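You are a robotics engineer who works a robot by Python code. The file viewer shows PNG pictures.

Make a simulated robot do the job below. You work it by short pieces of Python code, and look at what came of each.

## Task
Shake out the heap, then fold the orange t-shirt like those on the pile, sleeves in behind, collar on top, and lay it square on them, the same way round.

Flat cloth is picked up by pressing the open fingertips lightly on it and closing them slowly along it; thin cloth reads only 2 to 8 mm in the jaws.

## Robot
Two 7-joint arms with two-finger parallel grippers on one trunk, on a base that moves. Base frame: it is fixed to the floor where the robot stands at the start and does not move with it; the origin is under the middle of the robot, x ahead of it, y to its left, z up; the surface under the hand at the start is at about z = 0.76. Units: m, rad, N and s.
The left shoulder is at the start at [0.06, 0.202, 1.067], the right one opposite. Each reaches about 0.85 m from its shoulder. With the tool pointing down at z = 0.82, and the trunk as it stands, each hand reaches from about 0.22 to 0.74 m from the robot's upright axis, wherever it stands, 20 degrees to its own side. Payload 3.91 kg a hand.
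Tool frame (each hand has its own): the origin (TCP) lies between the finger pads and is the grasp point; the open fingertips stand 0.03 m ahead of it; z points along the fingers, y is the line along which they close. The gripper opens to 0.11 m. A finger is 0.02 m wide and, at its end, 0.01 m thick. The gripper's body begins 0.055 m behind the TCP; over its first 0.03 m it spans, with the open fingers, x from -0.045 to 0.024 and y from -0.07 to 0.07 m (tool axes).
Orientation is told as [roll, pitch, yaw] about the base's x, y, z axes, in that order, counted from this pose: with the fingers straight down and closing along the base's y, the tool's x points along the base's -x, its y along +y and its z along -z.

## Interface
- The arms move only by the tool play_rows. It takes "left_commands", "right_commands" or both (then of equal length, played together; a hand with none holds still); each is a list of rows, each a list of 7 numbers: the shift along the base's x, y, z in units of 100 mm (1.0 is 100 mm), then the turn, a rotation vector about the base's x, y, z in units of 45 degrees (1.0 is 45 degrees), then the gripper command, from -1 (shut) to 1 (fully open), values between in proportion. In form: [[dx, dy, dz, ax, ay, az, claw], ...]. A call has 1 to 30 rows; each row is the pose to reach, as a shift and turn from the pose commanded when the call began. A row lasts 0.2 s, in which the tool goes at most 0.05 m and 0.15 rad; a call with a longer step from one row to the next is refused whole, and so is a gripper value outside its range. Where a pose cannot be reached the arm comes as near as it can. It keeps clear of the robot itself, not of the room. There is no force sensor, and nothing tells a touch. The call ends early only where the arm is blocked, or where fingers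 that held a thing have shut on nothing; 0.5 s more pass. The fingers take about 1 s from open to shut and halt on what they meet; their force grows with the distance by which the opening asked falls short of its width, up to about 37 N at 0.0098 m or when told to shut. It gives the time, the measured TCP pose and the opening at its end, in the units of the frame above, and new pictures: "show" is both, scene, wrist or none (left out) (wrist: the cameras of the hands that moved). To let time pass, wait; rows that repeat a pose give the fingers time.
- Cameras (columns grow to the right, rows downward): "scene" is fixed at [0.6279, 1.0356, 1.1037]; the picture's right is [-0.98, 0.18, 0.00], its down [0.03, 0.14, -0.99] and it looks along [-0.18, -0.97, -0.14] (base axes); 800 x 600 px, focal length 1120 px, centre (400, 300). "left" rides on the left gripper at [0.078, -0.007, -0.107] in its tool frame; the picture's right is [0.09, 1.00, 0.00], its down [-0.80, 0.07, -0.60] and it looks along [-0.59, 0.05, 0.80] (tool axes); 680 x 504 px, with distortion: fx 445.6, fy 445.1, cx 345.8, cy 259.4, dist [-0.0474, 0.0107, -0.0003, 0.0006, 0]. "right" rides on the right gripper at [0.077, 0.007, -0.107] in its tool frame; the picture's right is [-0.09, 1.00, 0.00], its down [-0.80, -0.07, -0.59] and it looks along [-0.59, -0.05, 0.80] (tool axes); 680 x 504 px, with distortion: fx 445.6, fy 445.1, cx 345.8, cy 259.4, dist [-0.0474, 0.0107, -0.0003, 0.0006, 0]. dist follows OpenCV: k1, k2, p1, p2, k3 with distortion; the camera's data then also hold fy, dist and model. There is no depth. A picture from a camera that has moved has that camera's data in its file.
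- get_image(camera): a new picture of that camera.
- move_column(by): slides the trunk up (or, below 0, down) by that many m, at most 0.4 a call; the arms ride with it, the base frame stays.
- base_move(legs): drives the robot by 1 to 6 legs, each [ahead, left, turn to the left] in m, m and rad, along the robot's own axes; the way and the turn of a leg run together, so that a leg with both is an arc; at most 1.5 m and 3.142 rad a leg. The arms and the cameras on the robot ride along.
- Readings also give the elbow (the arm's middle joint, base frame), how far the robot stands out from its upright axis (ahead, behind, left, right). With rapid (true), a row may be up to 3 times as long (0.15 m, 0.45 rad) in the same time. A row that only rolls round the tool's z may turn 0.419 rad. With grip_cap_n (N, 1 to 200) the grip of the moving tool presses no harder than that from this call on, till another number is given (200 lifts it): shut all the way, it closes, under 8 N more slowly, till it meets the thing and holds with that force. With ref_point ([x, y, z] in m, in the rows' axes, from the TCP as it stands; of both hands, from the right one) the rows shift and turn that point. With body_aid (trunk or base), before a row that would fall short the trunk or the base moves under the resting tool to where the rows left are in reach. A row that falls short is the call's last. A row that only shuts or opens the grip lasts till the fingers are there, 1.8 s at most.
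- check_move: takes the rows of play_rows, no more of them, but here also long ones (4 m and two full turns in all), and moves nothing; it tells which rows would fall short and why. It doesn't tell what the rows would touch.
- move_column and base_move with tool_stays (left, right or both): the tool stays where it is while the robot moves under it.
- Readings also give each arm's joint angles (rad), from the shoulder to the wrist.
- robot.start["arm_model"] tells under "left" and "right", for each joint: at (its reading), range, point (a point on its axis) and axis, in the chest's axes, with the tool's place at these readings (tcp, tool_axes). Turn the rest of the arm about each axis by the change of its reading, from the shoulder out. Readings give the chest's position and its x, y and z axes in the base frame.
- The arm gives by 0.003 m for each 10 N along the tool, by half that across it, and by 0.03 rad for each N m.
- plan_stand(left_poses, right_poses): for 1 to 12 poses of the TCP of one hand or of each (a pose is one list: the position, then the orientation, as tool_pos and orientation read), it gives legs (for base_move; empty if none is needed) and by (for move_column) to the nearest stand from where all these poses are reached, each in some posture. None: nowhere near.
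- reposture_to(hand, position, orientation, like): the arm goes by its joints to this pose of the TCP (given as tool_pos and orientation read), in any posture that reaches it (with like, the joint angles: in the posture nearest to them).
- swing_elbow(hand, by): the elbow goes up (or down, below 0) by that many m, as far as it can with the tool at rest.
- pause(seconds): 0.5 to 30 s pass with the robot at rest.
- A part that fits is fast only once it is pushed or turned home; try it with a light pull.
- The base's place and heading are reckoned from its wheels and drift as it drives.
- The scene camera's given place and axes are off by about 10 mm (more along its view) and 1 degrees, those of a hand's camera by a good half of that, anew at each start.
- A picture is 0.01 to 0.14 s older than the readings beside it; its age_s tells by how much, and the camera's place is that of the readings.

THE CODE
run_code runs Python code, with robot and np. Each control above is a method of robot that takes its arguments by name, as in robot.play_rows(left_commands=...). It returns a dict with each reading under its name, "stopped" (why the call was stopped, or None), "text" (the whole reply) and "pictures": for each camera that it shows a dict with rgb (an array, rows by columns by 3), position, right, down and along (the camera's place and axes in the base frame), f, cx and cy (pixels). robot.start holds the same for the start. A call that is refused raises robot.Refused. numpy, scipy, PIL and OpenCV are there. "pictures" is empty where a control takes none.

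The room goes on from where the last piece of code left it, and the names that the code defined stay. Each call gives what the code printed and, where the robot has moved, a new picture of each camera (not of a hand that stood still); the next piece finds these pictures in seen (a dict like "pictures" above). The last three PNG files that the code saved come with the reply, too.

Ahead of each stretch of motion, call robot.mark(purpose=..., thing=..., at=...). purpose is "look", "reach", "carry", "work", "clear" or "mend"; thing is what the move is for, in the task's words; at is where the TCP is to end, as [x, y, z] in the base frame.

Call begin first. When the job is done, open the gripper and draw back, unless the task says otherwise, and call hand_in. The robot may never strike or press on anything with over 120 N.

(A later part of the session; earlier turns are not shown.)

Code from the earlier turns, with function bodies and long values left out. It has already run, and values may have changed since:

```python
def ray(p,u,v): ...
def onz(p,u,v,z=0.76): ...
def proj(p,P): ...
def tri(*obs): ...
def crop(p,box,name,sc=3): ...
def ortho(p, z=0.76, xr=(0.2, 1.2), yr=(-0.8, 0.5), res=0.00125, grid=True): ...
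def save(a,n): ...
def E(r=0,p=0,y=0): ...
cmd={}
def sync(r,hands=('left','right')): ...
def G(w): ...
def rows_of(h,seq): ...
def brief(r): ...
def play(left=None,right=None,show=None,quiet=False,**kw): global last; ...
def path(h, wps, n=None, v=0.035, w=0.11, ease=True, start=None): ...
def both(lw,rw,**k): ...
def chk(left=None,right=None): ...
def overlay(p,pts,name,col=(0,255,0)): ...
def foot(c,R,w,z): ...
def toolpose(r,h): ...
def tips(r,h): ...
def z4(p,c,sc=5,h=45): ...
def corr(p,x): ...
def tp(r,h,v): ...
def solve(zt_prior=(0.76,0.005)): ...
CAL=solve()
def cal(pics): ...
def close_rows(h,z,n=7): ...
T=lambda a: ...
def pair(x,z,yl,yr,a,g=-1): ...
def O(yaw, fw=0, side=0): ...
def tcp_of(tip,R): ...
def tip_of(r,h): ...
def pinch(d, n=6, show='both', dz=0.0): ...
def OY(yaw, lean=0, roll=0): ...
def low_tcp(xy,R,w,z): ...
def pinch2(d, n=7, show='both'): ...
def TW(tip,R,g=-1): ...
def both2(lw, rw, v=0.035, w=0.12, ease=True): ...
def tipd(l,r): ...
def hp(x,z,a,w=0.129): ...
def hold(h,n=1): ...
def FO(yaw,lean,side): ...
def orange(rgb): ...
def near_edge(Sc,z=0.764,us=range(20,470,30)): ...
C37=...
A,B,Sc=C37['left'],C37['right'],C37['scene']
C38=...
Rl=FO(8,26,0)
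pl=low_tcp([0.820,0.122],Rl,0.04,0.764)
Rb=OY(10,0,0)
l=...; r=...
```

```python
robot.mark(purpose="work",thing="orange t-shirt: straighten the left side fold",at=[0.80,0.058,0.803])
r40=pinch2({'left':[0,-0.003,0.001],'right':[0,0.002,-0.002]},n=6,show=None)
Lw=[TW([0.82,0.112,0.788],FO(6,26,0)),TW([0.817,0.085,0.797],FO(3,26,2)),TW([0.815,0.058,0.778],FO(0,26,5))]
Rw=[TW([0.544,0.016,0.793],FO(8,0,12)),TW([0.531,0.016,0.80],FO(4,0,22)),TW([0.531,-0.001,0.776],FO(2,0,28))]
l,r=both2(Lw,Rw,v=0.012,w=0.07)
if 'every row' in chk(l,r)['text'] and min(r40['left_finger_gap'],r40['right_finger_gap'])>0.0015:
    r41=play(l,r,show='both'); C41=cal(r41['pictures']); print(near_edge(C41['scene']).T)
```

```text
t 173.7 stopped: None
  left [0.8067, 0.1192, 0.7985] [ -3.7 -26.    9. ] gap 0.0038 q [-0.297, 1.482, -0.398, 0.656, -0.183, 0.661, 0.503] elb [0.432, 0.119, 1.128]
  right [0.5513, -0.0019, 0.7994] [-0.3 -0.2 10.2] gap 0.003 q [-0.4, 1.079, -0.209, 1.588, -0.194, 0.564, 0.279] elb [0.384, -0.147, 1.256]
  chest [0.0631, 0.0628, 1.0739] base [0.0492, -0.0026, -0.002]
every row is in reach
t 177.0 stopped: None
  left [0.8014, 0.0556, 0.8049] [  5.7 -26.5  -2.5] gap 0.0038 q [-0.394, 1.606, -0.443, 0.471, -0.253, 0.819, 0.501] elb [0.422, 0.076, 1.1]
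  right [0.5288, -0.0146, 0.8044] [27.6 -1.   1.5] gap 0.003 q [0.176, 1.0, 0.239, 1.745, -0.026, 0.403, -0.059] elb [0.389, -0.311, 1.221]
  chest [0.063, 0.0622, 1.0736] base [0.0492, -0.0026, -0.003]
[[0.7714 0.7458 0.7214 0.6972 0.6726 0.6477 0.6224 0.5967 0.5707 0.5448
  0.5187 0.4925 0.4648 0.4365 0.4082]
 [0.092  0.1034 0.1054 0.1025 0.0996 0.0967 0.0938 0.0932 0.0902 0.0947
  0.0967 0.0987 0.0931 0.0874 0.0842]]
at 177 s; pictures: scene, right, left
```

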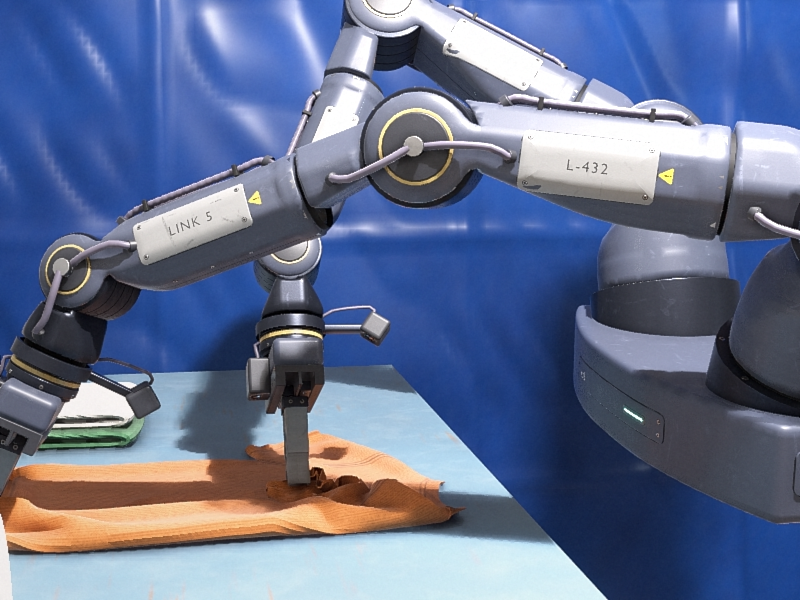

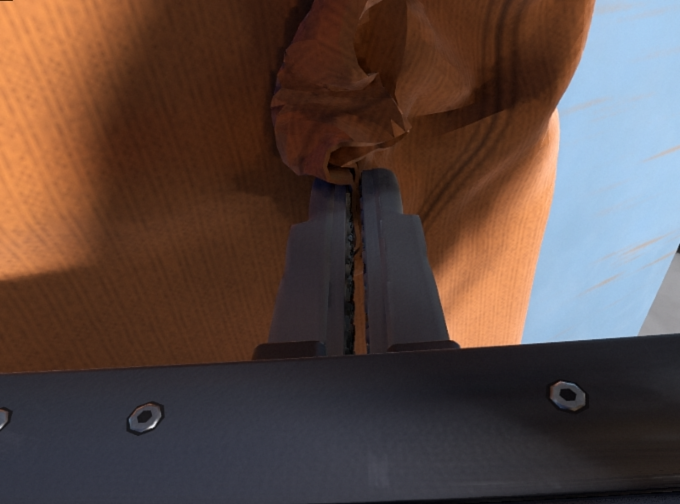

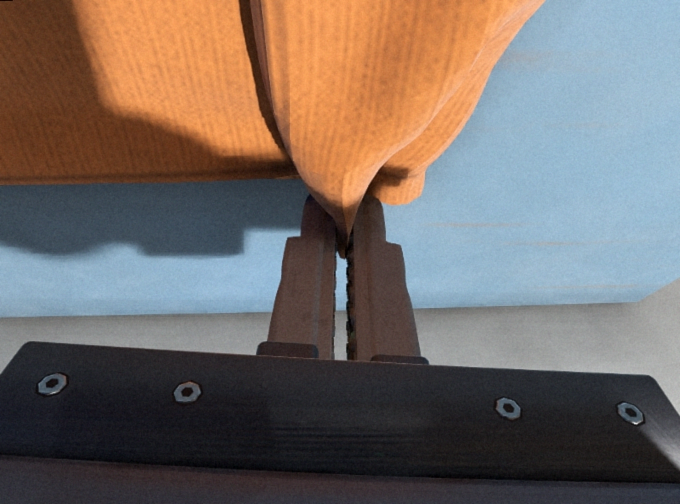

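```python
l,r=both2([TW([0.815,0.064,0.773],FO(0,26,5))],[TW([0.53,0.003,0.773],FO(2,0,28))],v=0.005)
play(l,r,quiet=True)
robot.mark(purpose="clear",thing="orange t-shirt: let go of the left flap",at=[0.52,0.19,1.04])
c=cmd['left']; l0=[(c['p']+[0.002*k,0,0.001*k],c['R'],G(0.028)) for k in(1,2,3)]
c=cmd['right']; r0=[(c['p']+[0,-0.002*k,0.002*k],c['R'],G(0.025)) for k in(1,2,3)]
play(l0,r0,quiet=True)
l,r=both2([([0.795,0.075,0.86],FO(0,24,0),G(.04)),([0.68,0.15,0.98],FO(-25,10,0),G(.08)),([0.58,0.21,1.02],FO(-60,0,0),1)],[([0.525,-0.04,0.85],FO(2,0,22),G(.025)),([0.50,-0.03,0.875],FO(5,0,10),G(.025)),([0.49,-0.02,0.875],FO(8,0,3),G(.025))],v=0.035)
if 'every row' in chk(l,r)['text']:
    r42=play(l,r,show='both'); C42=cal(r42['pictures'])
    save(ortho(C42['left'],z=0.77,xr=(0.33,0.87),yr=(-0.2,0.2),res=0.0006),'a.png')
```

```text
every row is in reach
t 183.5 stopped: None
  left [0.5796, 0.2101, 1.02] [  0.   -0.2 -59.9] gap 0.1098 q [-0.305, 0.606, -0.086, 1.443, -0.375, 1.203, -0.658] elb [0.294, 0.243, 1.347]
  right [0.4883, -0.0195, 0.8772] [ 3.  -1.   7.7] gap 0.0251 q [-0.407, 0.763, -0.164, 1.897, -0.236, 0.546, 0.351] elb [0.324, -0.1981, 1.327]
  chest [0.0624, 0.063, 1.0736] base [0.0492, -0.0026, -0.002]
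at 183 s; pictures: scene, right, left, a.png
```

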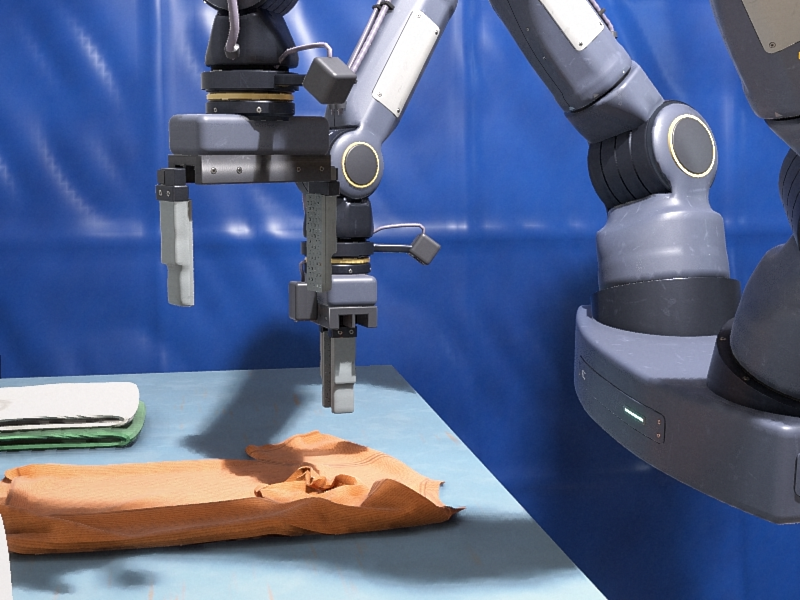

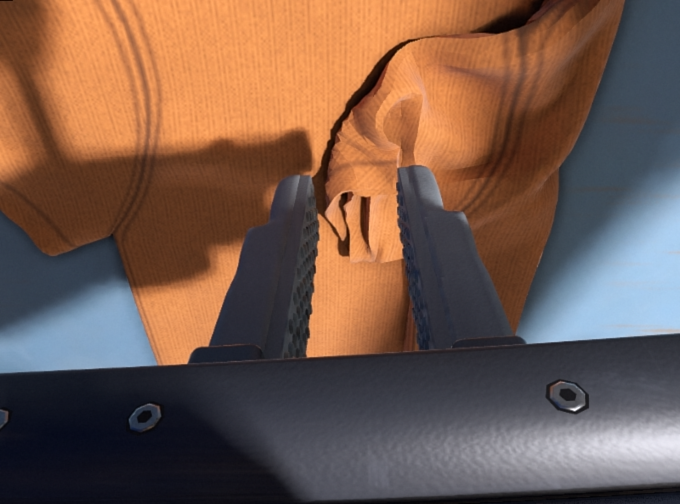

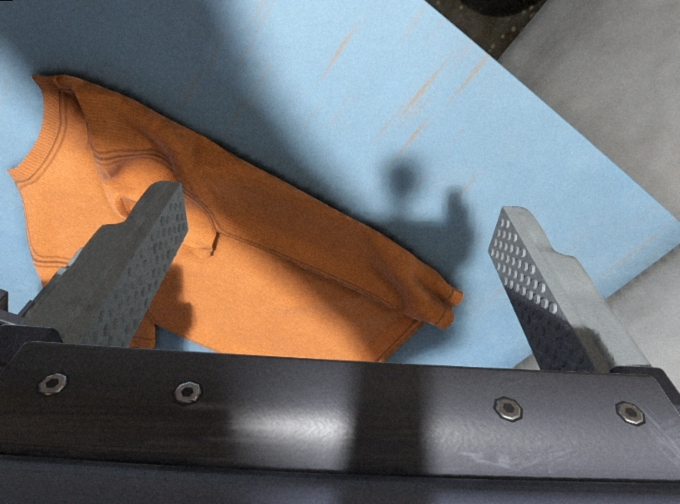

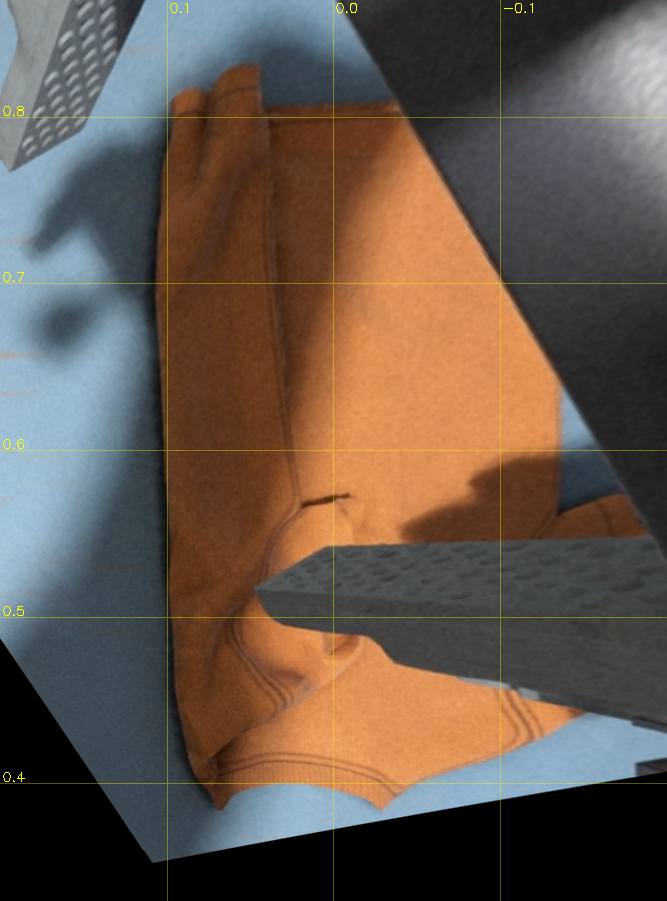

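```python
B=C42['right']
for uv in[(398,168),(397,195),(328,200),(352,115),(408,42),(350,260)]: print(uv,onz(B,*uv,0.777))
Rs=OY(-15,0,0)
r=path('right',[TW([0.508,0.024,0.81],Rs,-1),TW([0.51,0.027,0.7695],Rs,-1)],v=0.018,w=0.09)
p0=r[-1][0]
r+=[(p0+np.array([-0.003,-0.012,0])*(k+1)/8,Rs,-1+2*(k+1)/8) for k in range(8)]
r+=[(r[-1][0]+[0,-0.001,0.0005*k],Rs,1) for k in (1,2)]
if 'every row' in chk(hold('left',len(r)),r)['text']:
    robot.mark(purpose="work",thing="orange t-shirt: smooth the left sleeve",at=list(p0))
    r43=play(right=r,show='both'); C43=cal(r43['pictures'])
```

```text
(398, 168) [0.511  0.0077 0.777 ]
(397, 195) [0.5255 0.0089 0.777 ]
(328, 200) [ 0.529 -0.025  0.777]
(352, 115) [ 0.4863 -0.0154  0.777 ]
(408, 42) [0.4557 0.0055 0.777 ]
(350, 260) [ 0.5659 -0.0123  0.777 ]
every row is in reach
t 187.5 stopped: None
  left [0.5798, 0.2101, 1.02] [  0.   -0.2 -59.9] gap 0.1098 q [-0.305, 0.606, -0.086, 1.443, -0.375, 1.203, -0.658] elb [0.293, 0.242, 1.347]
  right [0.5053, 0.0139, 0.802] [ -0.3  -0.7 -15. ] gap 0.1098 q [-0.527, 1.045, -0.271, 1.747, -0.119, 0.457, 0.744] elb [0.362, -0.121, 1.276]
  chest [0.0626, 0.0632, 1.0735] base [0.0492, -0.0026, -0.002]
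at 187 s; pictures: scene, right
```

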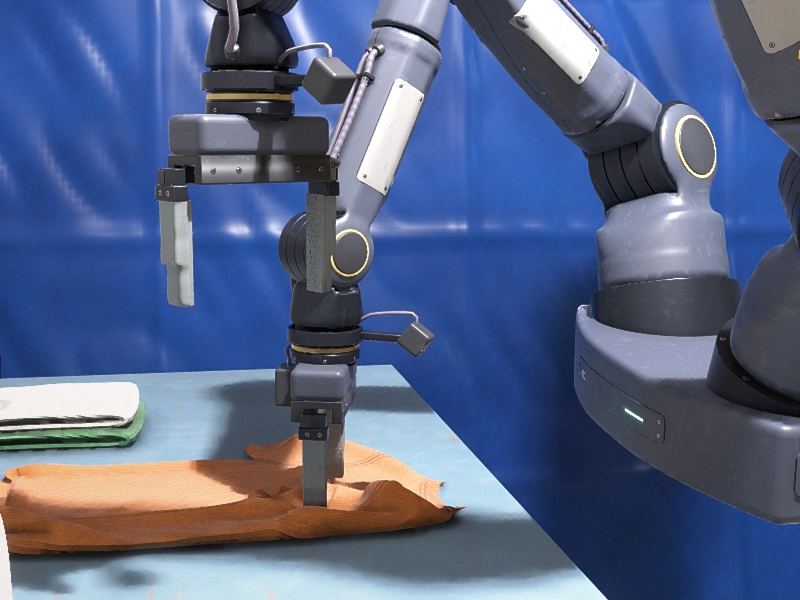

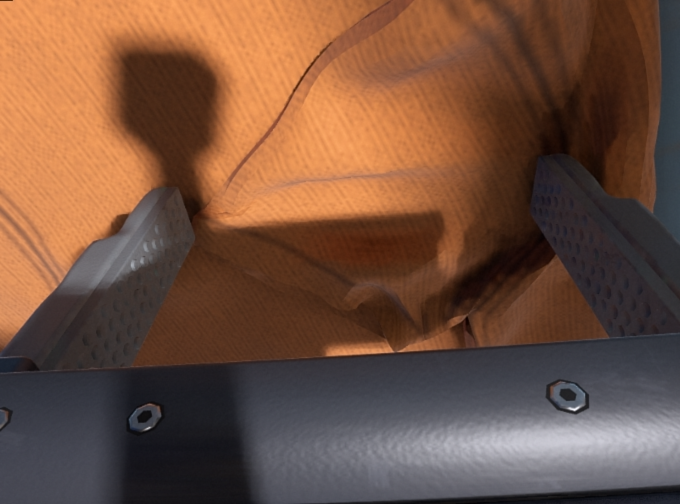

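```python
Rb=OY(29,0,3)
r=path('right',[([0.505,0.005,0.84],OY(-10,0,0),1),TW([0.51,-0.10,0.85],OY(12,0,1),G(.07)),TW([0.522,-0.197,0.81],Rb,G(.04))],v=0.033)
if 'every row' in chk(hold('left',len(r)),r)['text']:
    robot.mark(purpose="reach",thing="orange t-shirt: right cuff",at=[0.525,-0.198,0.792])
    r44=play(right=r,show='both'); C44=cal(r44['pictures'])
    pl_=corr(robot.get_image(camera='left')['pictures']['left'],CAL['left'])
    save(overlay(C44['right'],foot([0.525,-0.198,0.792],Rb,0.04,0.763),None),'a.png')
    save(ortho(pl_,z=0.77,xr=(0.33,0.87),yr=(-0.2,0.2),res=0.0006),'b.png')
```

```text
every row is in reach
t 190.0 stopped: None
  left [0.5798, 0.21, 1.02] [  0.   -0.2 -59.8] gap 0.1098 q [-0.304, 0.606, -0.086, 1.443, -0.375, 1.203, -0.658] elb [0.293, 0.243, 1.347]
  right [0.5223, -0.2002, 0.8412] [ 2.7 -0.2 28.8] gap 0.0403 q [0.131, 0.764, -0.075, 1.772, -0.351, 0.595, -0.398] elb [0.341, -0.314, 1.285]
  chest [0.0625, 0.0625, 1.0736] base [0.0492, -0.0026, -0.003]
at 190 s; pictures: scene, right, a.png, b.png
```

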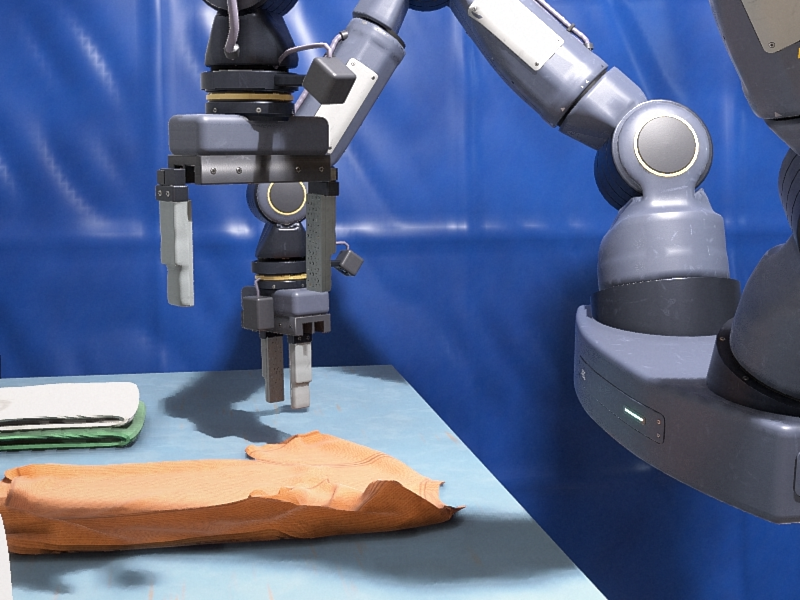

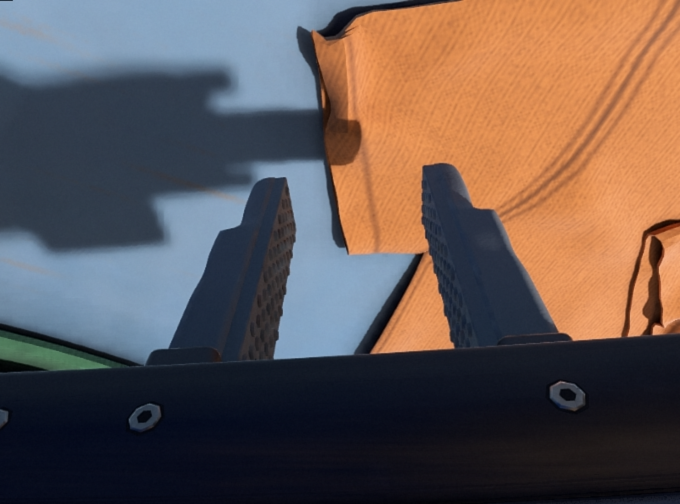

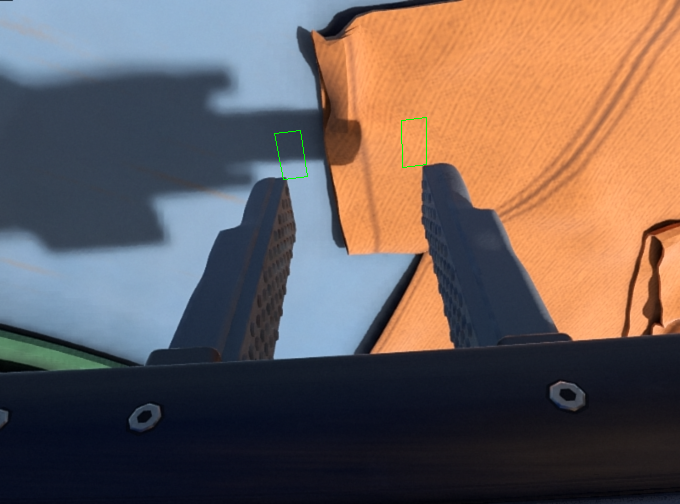

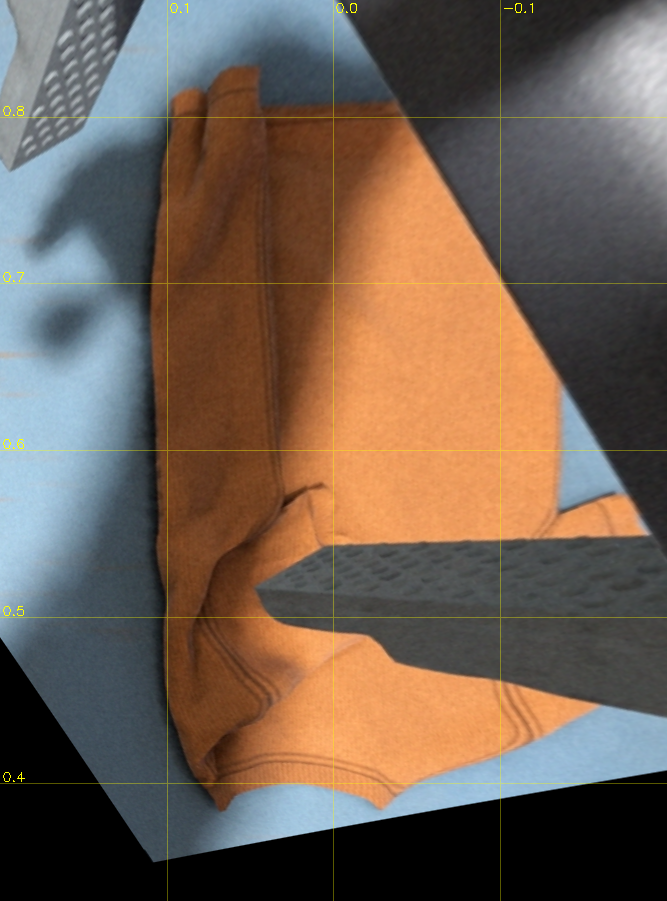

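```python
robot.mark(purpose="reach",thing="orange t-shirt: right cuff",at=[0.525,-0.198,0.791])
play(right=path('right',[TW([0.525,-0.197,0.7605],Rb,G(.04))],v=0.016),quiet=True)
r45=pinch2({'right':[-0.004,0.008,0.0002]},n=6,show=None)
if r45['right_finger_gap']>0.0015:
    Rw=[TW([0.518,-0.165,0.80],FO(22,0,0)),TW([0.515,-0.122,0.832],FO(10,0,-6)),TW([0.511,-0.07,0.84],FO(-4,0,-14)),TW([0.508,-0.02,0.824],FO(-17,0,-22)),TW([0.505,0.022,0.787],FO(-27,0,-30))]
    r=path('right',Rw,v=0.018,w=0.09)
    l=path('left',[([0.60,0.31,1.03],FO(-82,0,0),1)],n=12)
    l=l+[l[-1]]*(len(r)-len(l))
    if 'every row' in chk(l,r)['text']:
        robot.mark(purpose="work",thing="orange t-shirt: fold the right sleeve onto the back",at=list(r[-1][0]))
        r46=play(l,r,show='both'); C46=cal(r46['pictures'])
        save(ortho(C46['left'],z=0.772,xr=(0.33,0.87),yr=(-0.2,0.2),res=0.0006),'a.png')
```

```text
t 192.9 stopped: None
  left [0.5798, 0.2099, 1.02] [  0.   -0.2 -59.8] gap 0.1098 q [-0.304, 0.607, -0.086, 1.443, -0.375, 1.203, -0.658] elb [0.294, 0.243, 1.347]
  right [0.5213, -0.1922, 0.7926] [ 3.  -0.3 28.7] gap 0.0034 q [0.141, 0.894, -0.084, 1.749, -0.377, 0.494, -0.363] elb [0.37, -0.309, 1.253]
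  chest [0.0624, 0.0626, 1.0736] base [0.0492, -0.0027, -0.003]
every row is in reach
t 197.5 stopped: None
  left [0.5997, 0.3105, 1.0301] [  0.1  -0.5 -82.1] gap 0.1098 q [-0.073, 0.562, -0.024, 1.342, -0.408, 1.269, -1.253] elb [0.289, 0.287, 1.34]
  right [0.5036, 0.0366, 0.8144] [-27.3 -13.5 -23.7] gap 0.0034 q [-0.925, 1.312, -0.538, 1.484, -0.159, 0.918, 1.229] elb [0.306, 0.014, 1.237]
  chest [0.0625, 0.0639, 1.0735] base [0.0492, -0.0026, -0.002]
at 198 s; pictures: scene, right, left, a.png
```

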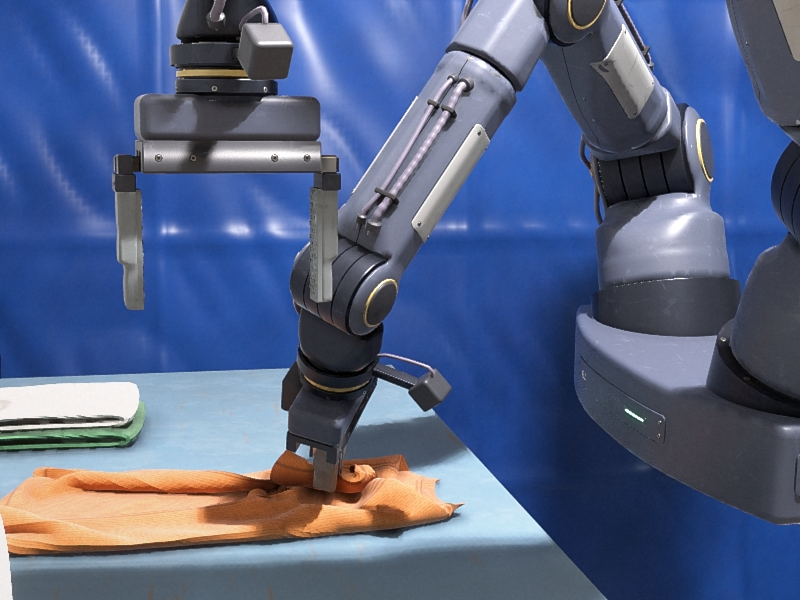

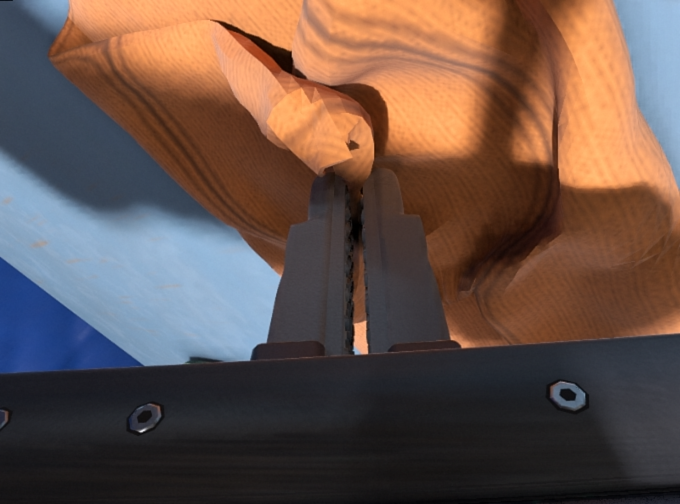

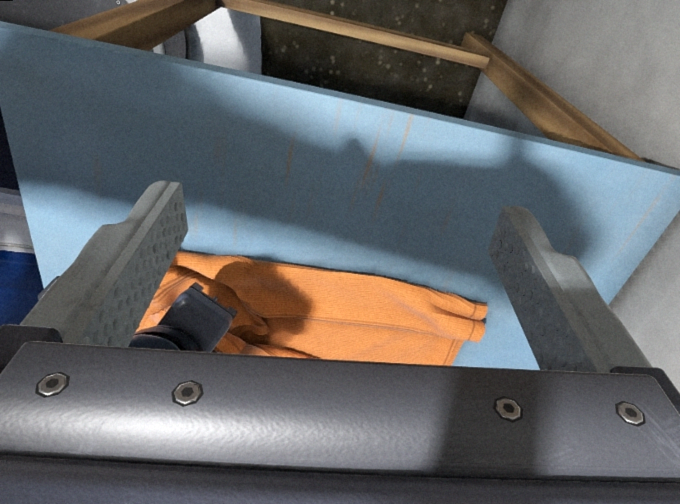

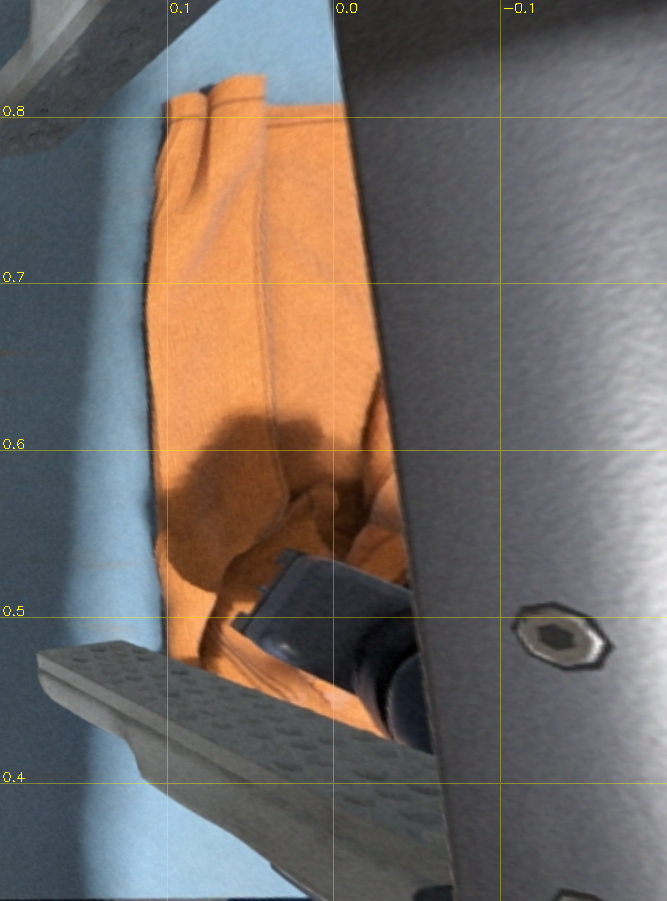

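```python
B,Sc=C46['right'],C46['scene']
for uv in[(52,58),(140,140),(240,232),(283,275)]: print(uv,onz(B,*uv,0.775),onz(B,*uv,0.785))
print(tri((B,52,58),(Sc,403,455)))
m=orange(Sc['rgb'])
for u in(20,50,100,150,200,250,390):
    v=425+np.nonzero(m[425:,u])[0].min(); print(u,v,onz(Sc,u,v,0.772)[:2],onz(Sc,u,v,0.78)[:2])
crop(Sc,(0,430,480,570),'a.png',3)
```

```text
(52, 58) [ 0.414 -0.091  0.775] [ 0.417  -0.0712  0.785 ]
(140, 140) [ 0.4584 -0.0831  0.775 ] [ 0.4571 -0.0641  0.785 ]
(240, 232) [ 0.5174 -0.072   0.775 ] [ 0.5104 -0.0541  0.785 ]
(283, 275) [ 0.5492 -0.0691  0.775 ] [ 0.5391 -0.0515  0.785 ]
(array([ 0.4137, -0.0793,  0.7803]), [0.0020890515953200938, 0.0020890515953199715])
20 486 [ 0.793  -0.0627] [ 0.7889 -0.0365]
50 468 [ 0.7717 -0.12  ] [ 0.7681 -0.0924]
100 472 [ 0.7203 -0.0971] [ 0.718 -0.07 ]
150 471 [ 0.6707 -0.0921] [ 0.6696 -0.0651]
200 471 [ 0.6208 -0.0836] [ 0.6208 -0.0568]
250 475 [ 0.5715 -0.0612] [ 0.5727 -0.035 ]
390 456 [ 0.4209 -0.1047] [ 0.4258 -0.0774]
at 198 s; pictures: a.png
```

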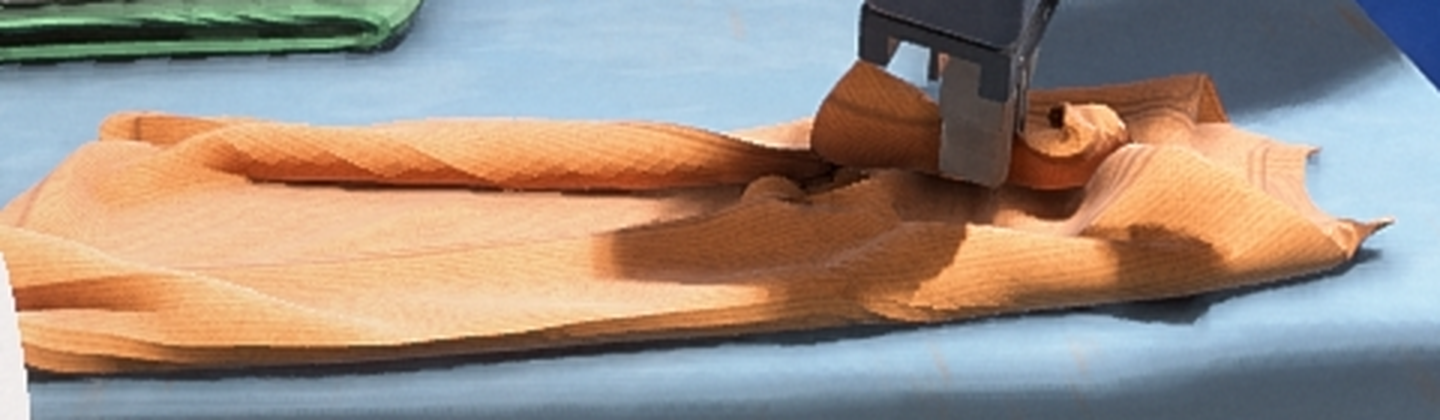

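```python
play(right=path('right',[TW([0.506,0.028,0.781],FO(-27,0,-33))],v=0.006),quiet=True)
robot.mark(purpose="clear",thing="orange t-shirt: let go of the right cuff",at=[0.50,-0.06,1.02])
c=cmd['right']; r0=[(c['p']+[0.001*k,0.002*k,0.002*k],c['R'],G(0.03)) for k in(1,2,3)]
play(right=r0,quiet=True)
r=path('right',[([0.51,0.065,0.87],FO(-24,0,-28),G(.04)),([0.49,0.0,0.97],FO(-10,0,-10),G(.08)),([0.47,-0.05,1.03],O(0,1),1)],v=0.035)
if 'every row' in chk(hold('left',len(r)),r)['text']:
    r47=play(right=r,show='both'); C47=cal(r47['pictures'])
    save(ortho(C47['right'],z=0.772,xr=(0.33,0.87),yr=(-0.2,0.2),res=0.0006),'a.png')
```

```text
every row is in reach
t 202.0 stopped: None
  left [0.5999, 0.3104, 1.0301] [  0.1  -0.5 -82. ] gap 0.1098 q [-0.072, 0.564, -0.024, 1.339, -0.407, 1.271, -1.253] elb [0.29, 0.288, 1.339]
  right [0.4677, -0.0513, 1.0316] [ 0.  -1.3  0.1] gap 0.1098 q [-0.688, 0.379, -0.401, 1.881, -0.175, 0.972, 0.403] elb [0.206, -0.234, 1.388]
  chest [0.0622, 0.0631, 1.0736] base [0.0492, -0.0026, -0.002]
at 202 s; pictures: scene, right, a.png
```

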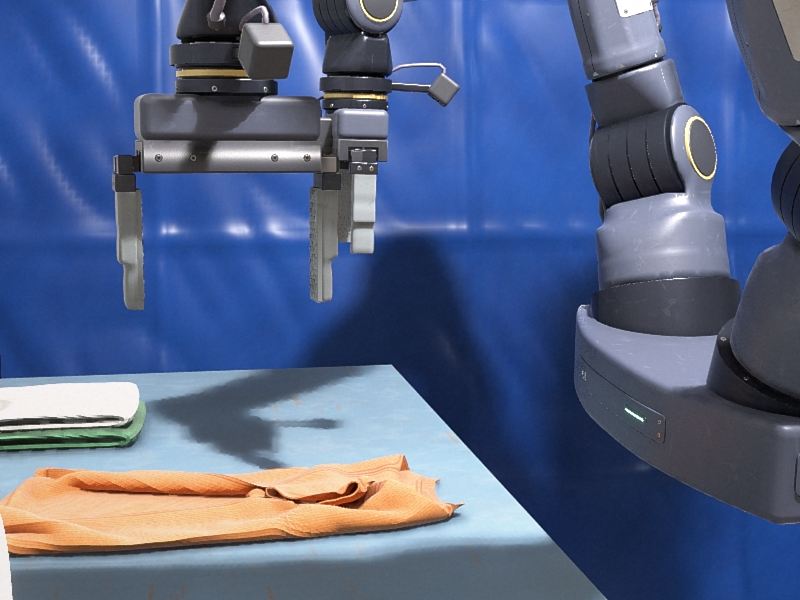

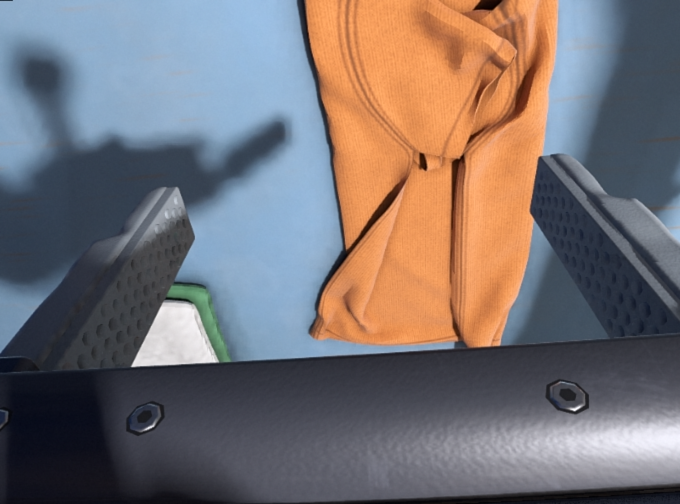

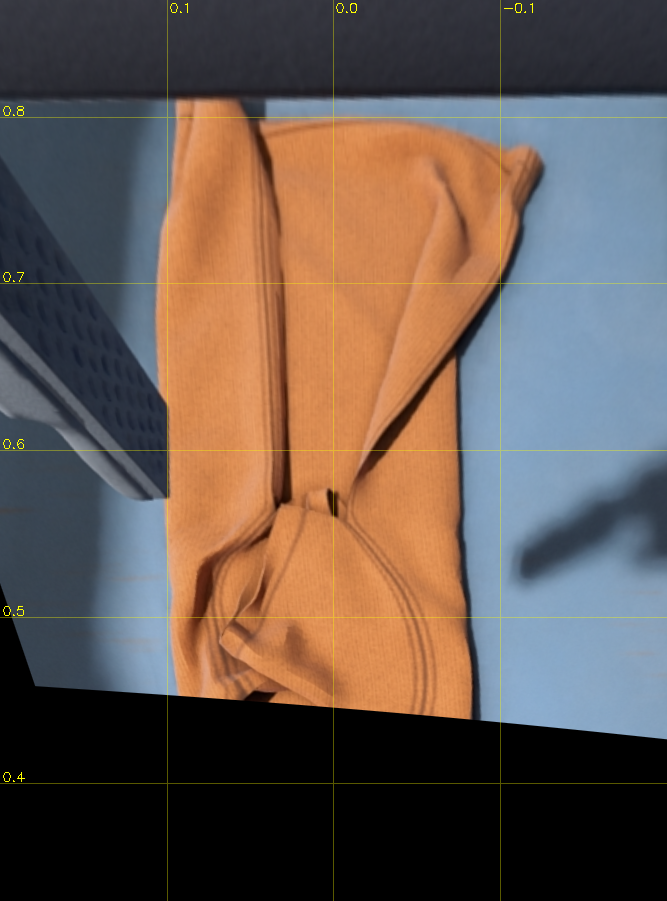

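```python
Rp=OY(-18,20,2)
pt=low_tcp([0.764,-0.114],Rp,0.04,0.7608)
r=path('right',[([0.66,-0.09,0.93],OY(-10,12,0),G(.06)),(pt+[-0.012,0.003,0.04],Rp,G(.04))],v=0.036)
if 'every row' in chk(hold('left',len(r)),r)['text']:
    robot.mark(purpose="reach",thing="orange t-shirt: right hem corner",at=list(pt))
    r48=play(right=r,show='both'); C48=cal(r48['pictures'])
    save(overlay(C48['right'],foot(pt,Rp,0.04,0.764),None),'a.png')
```

```text
every row is in reach
t 204.9 stopped: None
  left [0.5997, 0.3104, 1.0301] [  0.1  -0.5 -82. ] gap 0.1098 q [-0.073, 0.56, -0.024, 1.344, -0.408, 1.269, -1.253] elb [0.289, 0.2881, 1.34]
  right [0.7395, -0.109, 0.8345] [  1.9 -20.3 -18.3] gap 0.0403 q [-0.246, 1.187, -0.386, 1.114, -0.089, 0.546, 0.482] elb [0.413, -0.173, 1.212]
  chest [0.063, 0.0632, 1.0736] base [0.0492, -0.0026, -0.002]
at 205 s; pictures: scene, right, a.png
```

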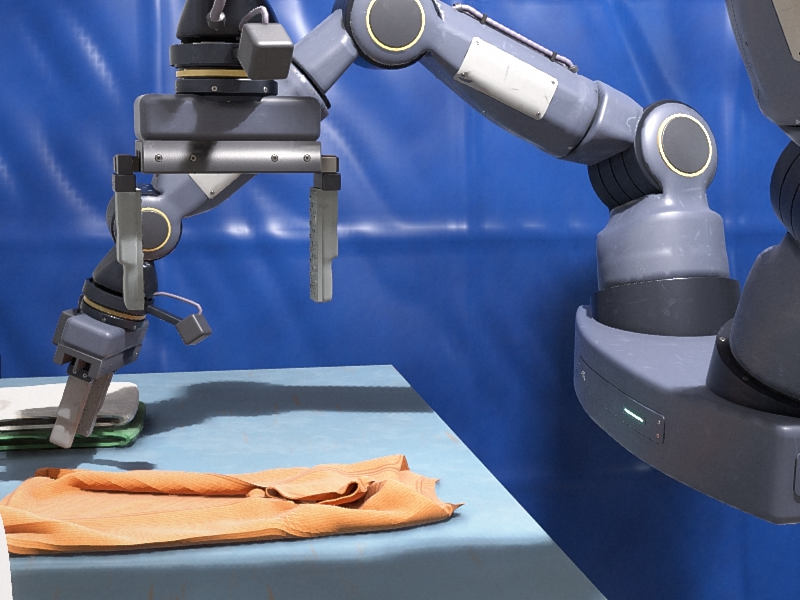

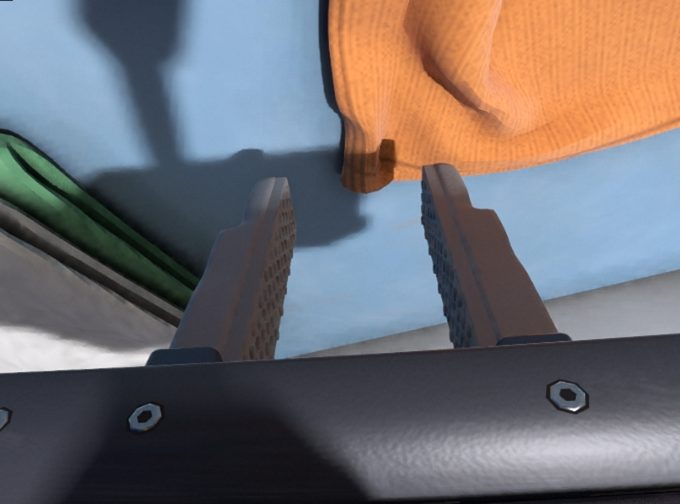

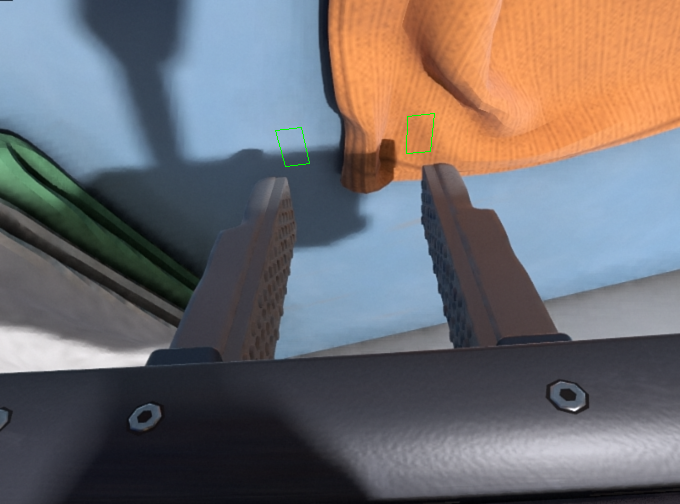

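```python
pt=low_tcp([0.769,-0.1145],Rp,0.034,0.7625)
play(right=path('right',[(pt,Rp,G(.034))],v=0.016),quiet=True)
r49=pinch2({'right':[0.001,0.004,0.0]},n=5,show=None)
if r49['right_finger_gap']>0.0015:
    Rw=[TW([0.777,-0.10,0.792],FO(-14,21,-3)),TW([0.792,-0.066,0.805],FO(-8,24,-12)),TW([0.803,-0.036,0.793],FO(-2,27,-20)),TW([0.806,-0.025,0.778],FO(0,28,-25))]
    r=path('right',Rw,v=0.013,w=0.08)
    if 'every row' in chk(hold('left',len(r)),r)['text']:
        robot.mark(purpose="work",thing="orange t-shirt: fold in the right hem corner",at=list(r[-1][0]))
        r50=play(right=r,show='both'); C50=cal(r50['pictures'])
```

```text
t 215.6 stopped: None
  left [0.5998, 0.3104, 1.0301] [  0.1  -0.5 -82. ] gap 0.1098 q [-0.073, 0.56, -0.024, 1.344, -0.408, 1.269, -1.253] elb [0.289, 0.2881, 1.34]
  right [0.7584, -0.1081, 0.7967] [  1.9 -20.2 -18.1] gap 0.0023 q [-0.199, 1.311, -0.372, 0.965, -0.082, 0.564, 0.476] elb [0.43, -0.171, 1.17]
  chest [0.063, 0.0632, 1.0735] base [0.0492, -0.0026, -0.002]
every row is in reach
t 218.5 stopped: None
  left [0.5997, 0.3105, 1.0301] [  0.1  -0.5 -82.1] gap 0.1098 q [-0.073, 0.56, -0.024, 1.344, -0.408, 1.269, -1.253] elb [0.289, 0.2881, 1.34]
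  right [0.7919, -0.0141, 0.8055] [-28.2 -25.2  12.6] gap 0.0023 q [-0.456, 1.592, -0.62, 0.63, -0.332, 0.778, 0.557] elb [0.413, -0.059, 1.111]
  chest [0.063, 0.0636, 1.0735] base [0.0492, -0.0026, -0.002]
at 218 s; pictures: scene, right
```

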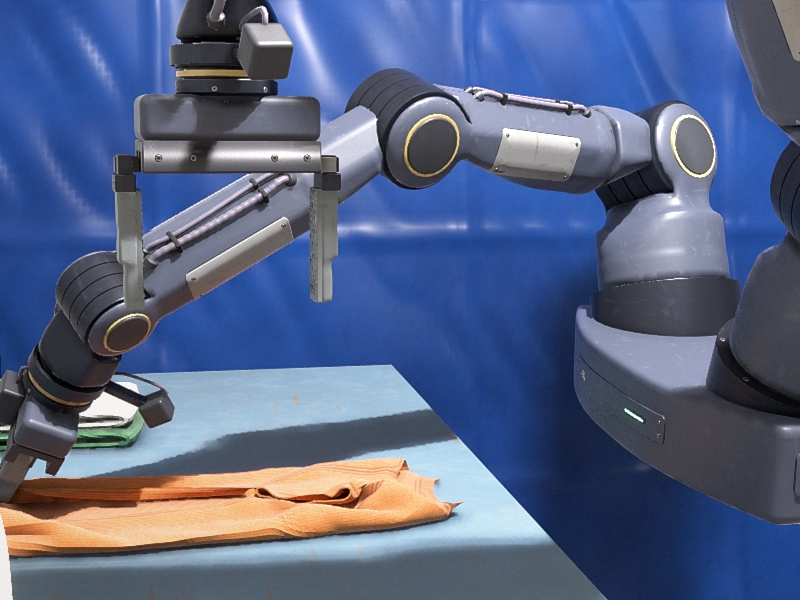

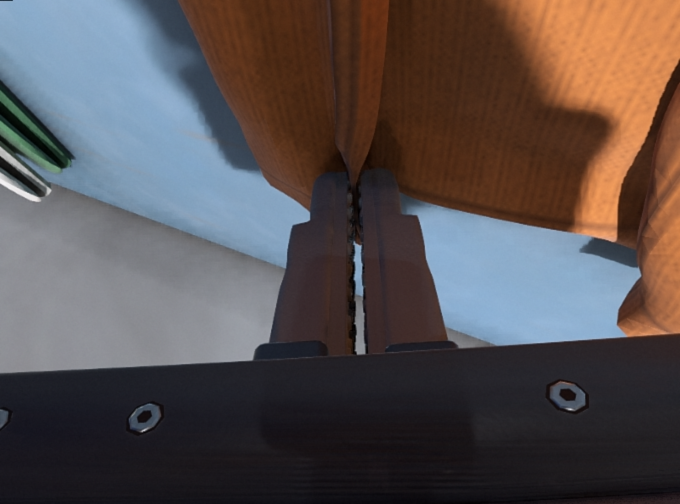

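```python
B=C50['right']
for uv in[(180,0),(220,85),(262,172)]: print(uv,onz(B,*uv,0.768),onz(B,*uv,0.774))
e=onz(B,220,85,0.771)[1]; dy=float(np.clip(2*(-0.07-e),-0.006,0.014)); print(e,dy)
play(right=path('right',[TW([0.806,-0.025+dy,0.774],FO(0,28,-27))],v=0.005),quiet=True)
robot.mark(purpose="clear",thing="orange t-shirt: let go of the right hem corner",at=[0.50,-0.14,1.0])
c=cmd['right']; r0=[(c['p']+[0.001*k,0.002*k,0.001*k],c['R'],G(0.028)) for k in(1,2,3)]
play(right=r0,quiet=True)
l,r=both2([([0.59,0.29,1.03],FO(-84,0,0),1),([0.56,0.22,1.02],FO(-88,0,0),1),([0.53,0.15,1.0],O(-90),1)],[([0.775,0.01,0.86],FO(0,25,-20),G(.04)),([0.65,-0.06,0.96],FO(40,10,-5),G(.08)),([0.56,-0.12,1.0],O(90),1)],v=0.036,w=0.13)
if 'every row' in chk(l,r)['text']:
    r51=play(l,r,show='both'); C51=cal(r51['pictures'])
    save(np.hstack([ortho(C51[h],z=0.772,xr=(0.33,0.87),yr=(-0.16,0.2),res=0.0006) for h in('left','right')]),'a.png')
```

```text
(180, 0) [ 0.7586 -0.0782  0.768 ] [ 0.7536 -0.0716  0.774 ]
(220, 85) [ 0.7872 -0.0769  0.768 ] [ 0.78   -0.0705  0.774 ]
(262, 172) [ 0.8317 -0.0746  0.768 ] [ 0.8212 -0.0683  0.774 ]
-0.07370738640013716 0.007414772800274305
every row is in reach
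t 224.6 stopped: None
  left [0.5296, 0.1503, 0.9999] [  0.   -0.3 -89.6] gap 0.1098 q [-0.346, 0.59, 0.047, 1.632, -0.454, 1.112, -0.935] elb [0.287, 0.238, 1.352]
  right [0.5542, -0.125, 1.0027] [ 0.4 -0.8 89.6] gap 0.1098 q [-0.148, 0.539, -0.052, 1.611, -0.291, 1.035, -1.309] elb [0.281, -0.277, 1.348]
  chest [0.0624, 0.0626, 1.0738] base [0.0492, -0.0026, -0.002]
at 225 s; pictures: scene, right, left, a.png
```

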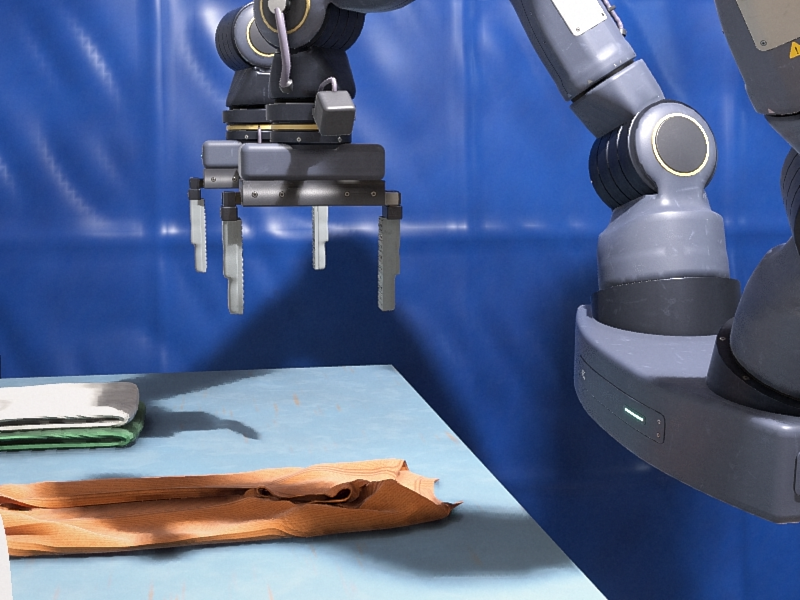

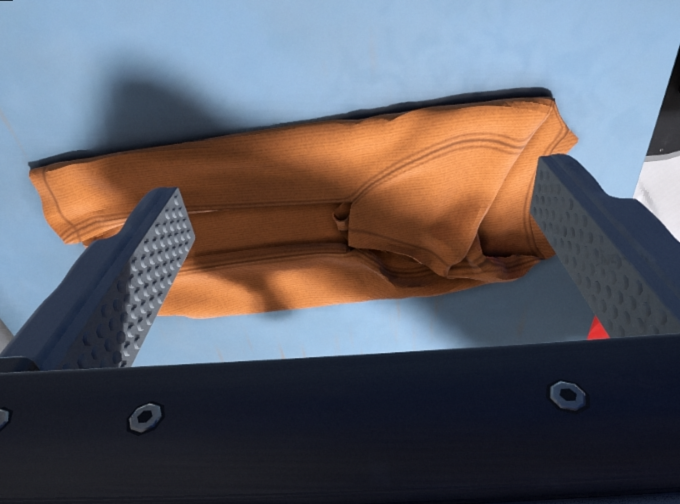

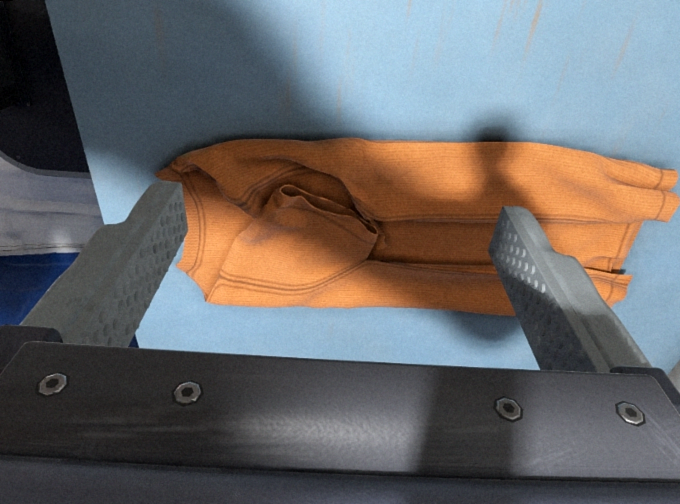

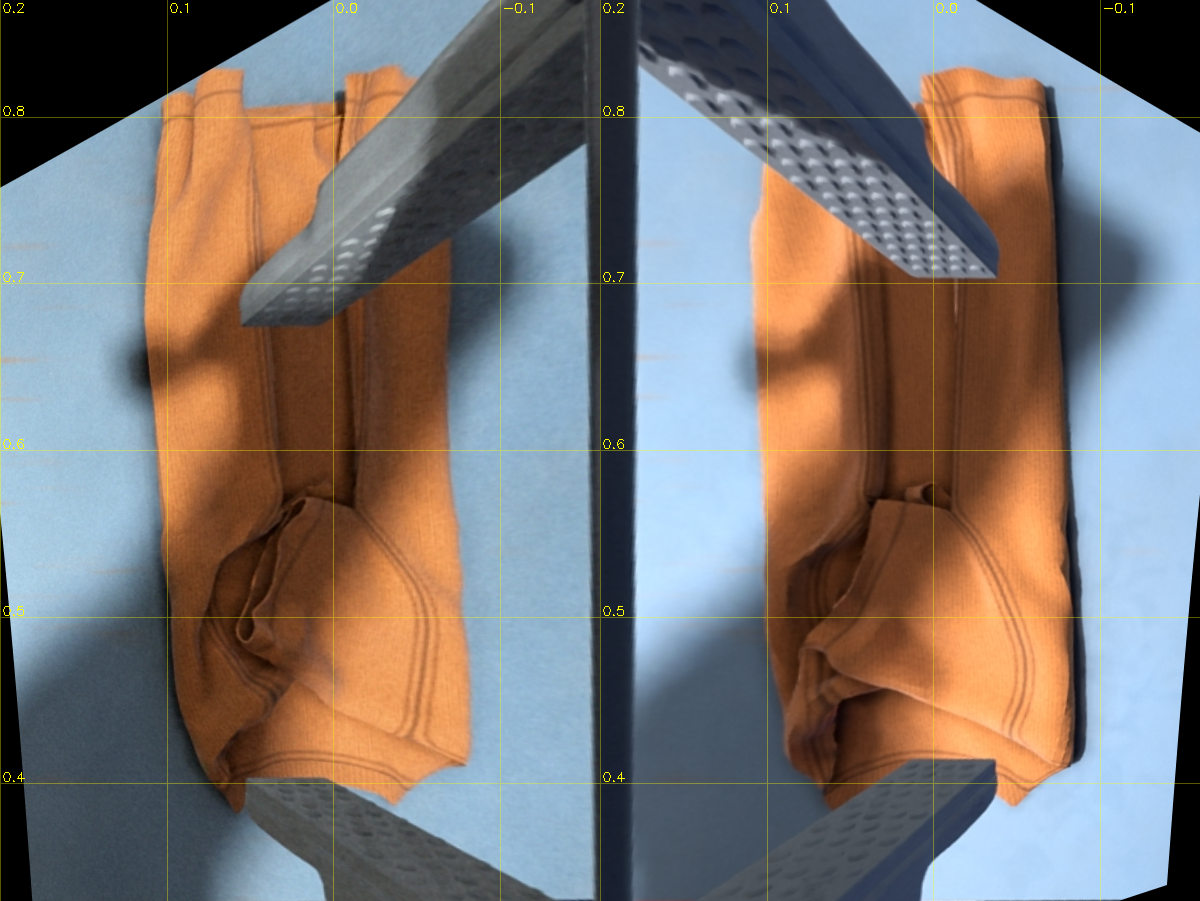

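```python
crop(C51['left'],(145,120,345,320),'a.png',5)
crop(C51['right'],(420,80,600,300),'b.png',5)
crop(C51['scene'],(290,445,480,545),'c.png',7)
A,B,Sc=C51['left'],C51['right'],C51['scene']
print('R corner',tri((A,207,302),(B,553,99),(Sc,404,460)))
print('R neck',tri((A,177,265),(B,579,141),(Sc,438,480)))
print('L neck',tri((A,156,174),(Sc,462,503)))
print('hem L',tri((A,678,197),(C42['left'],453,314)))
```

```text
R corner (array([ 0.4114, -0.081 ,  0.7728]), [0.001729254814327975, 0.0004826662102681183, 0.0016343802326625652])
R neck (array([ 0.3826, -0.0432,  0.7627]), [0.0022733718888635996, 0.0018172790425633085, 0.0006670099977942696])
L neck (array([0.3822, 0.0576, 0.7708]), [0.0009055745925988968, 0.0009055745925988654])
hem L (array([0.7749, 0.1038, 0.8279]), [0.0011148262252170492, 0.0011148262252170206])
at 225 s; pictures: a.png, b.png, c.png
```

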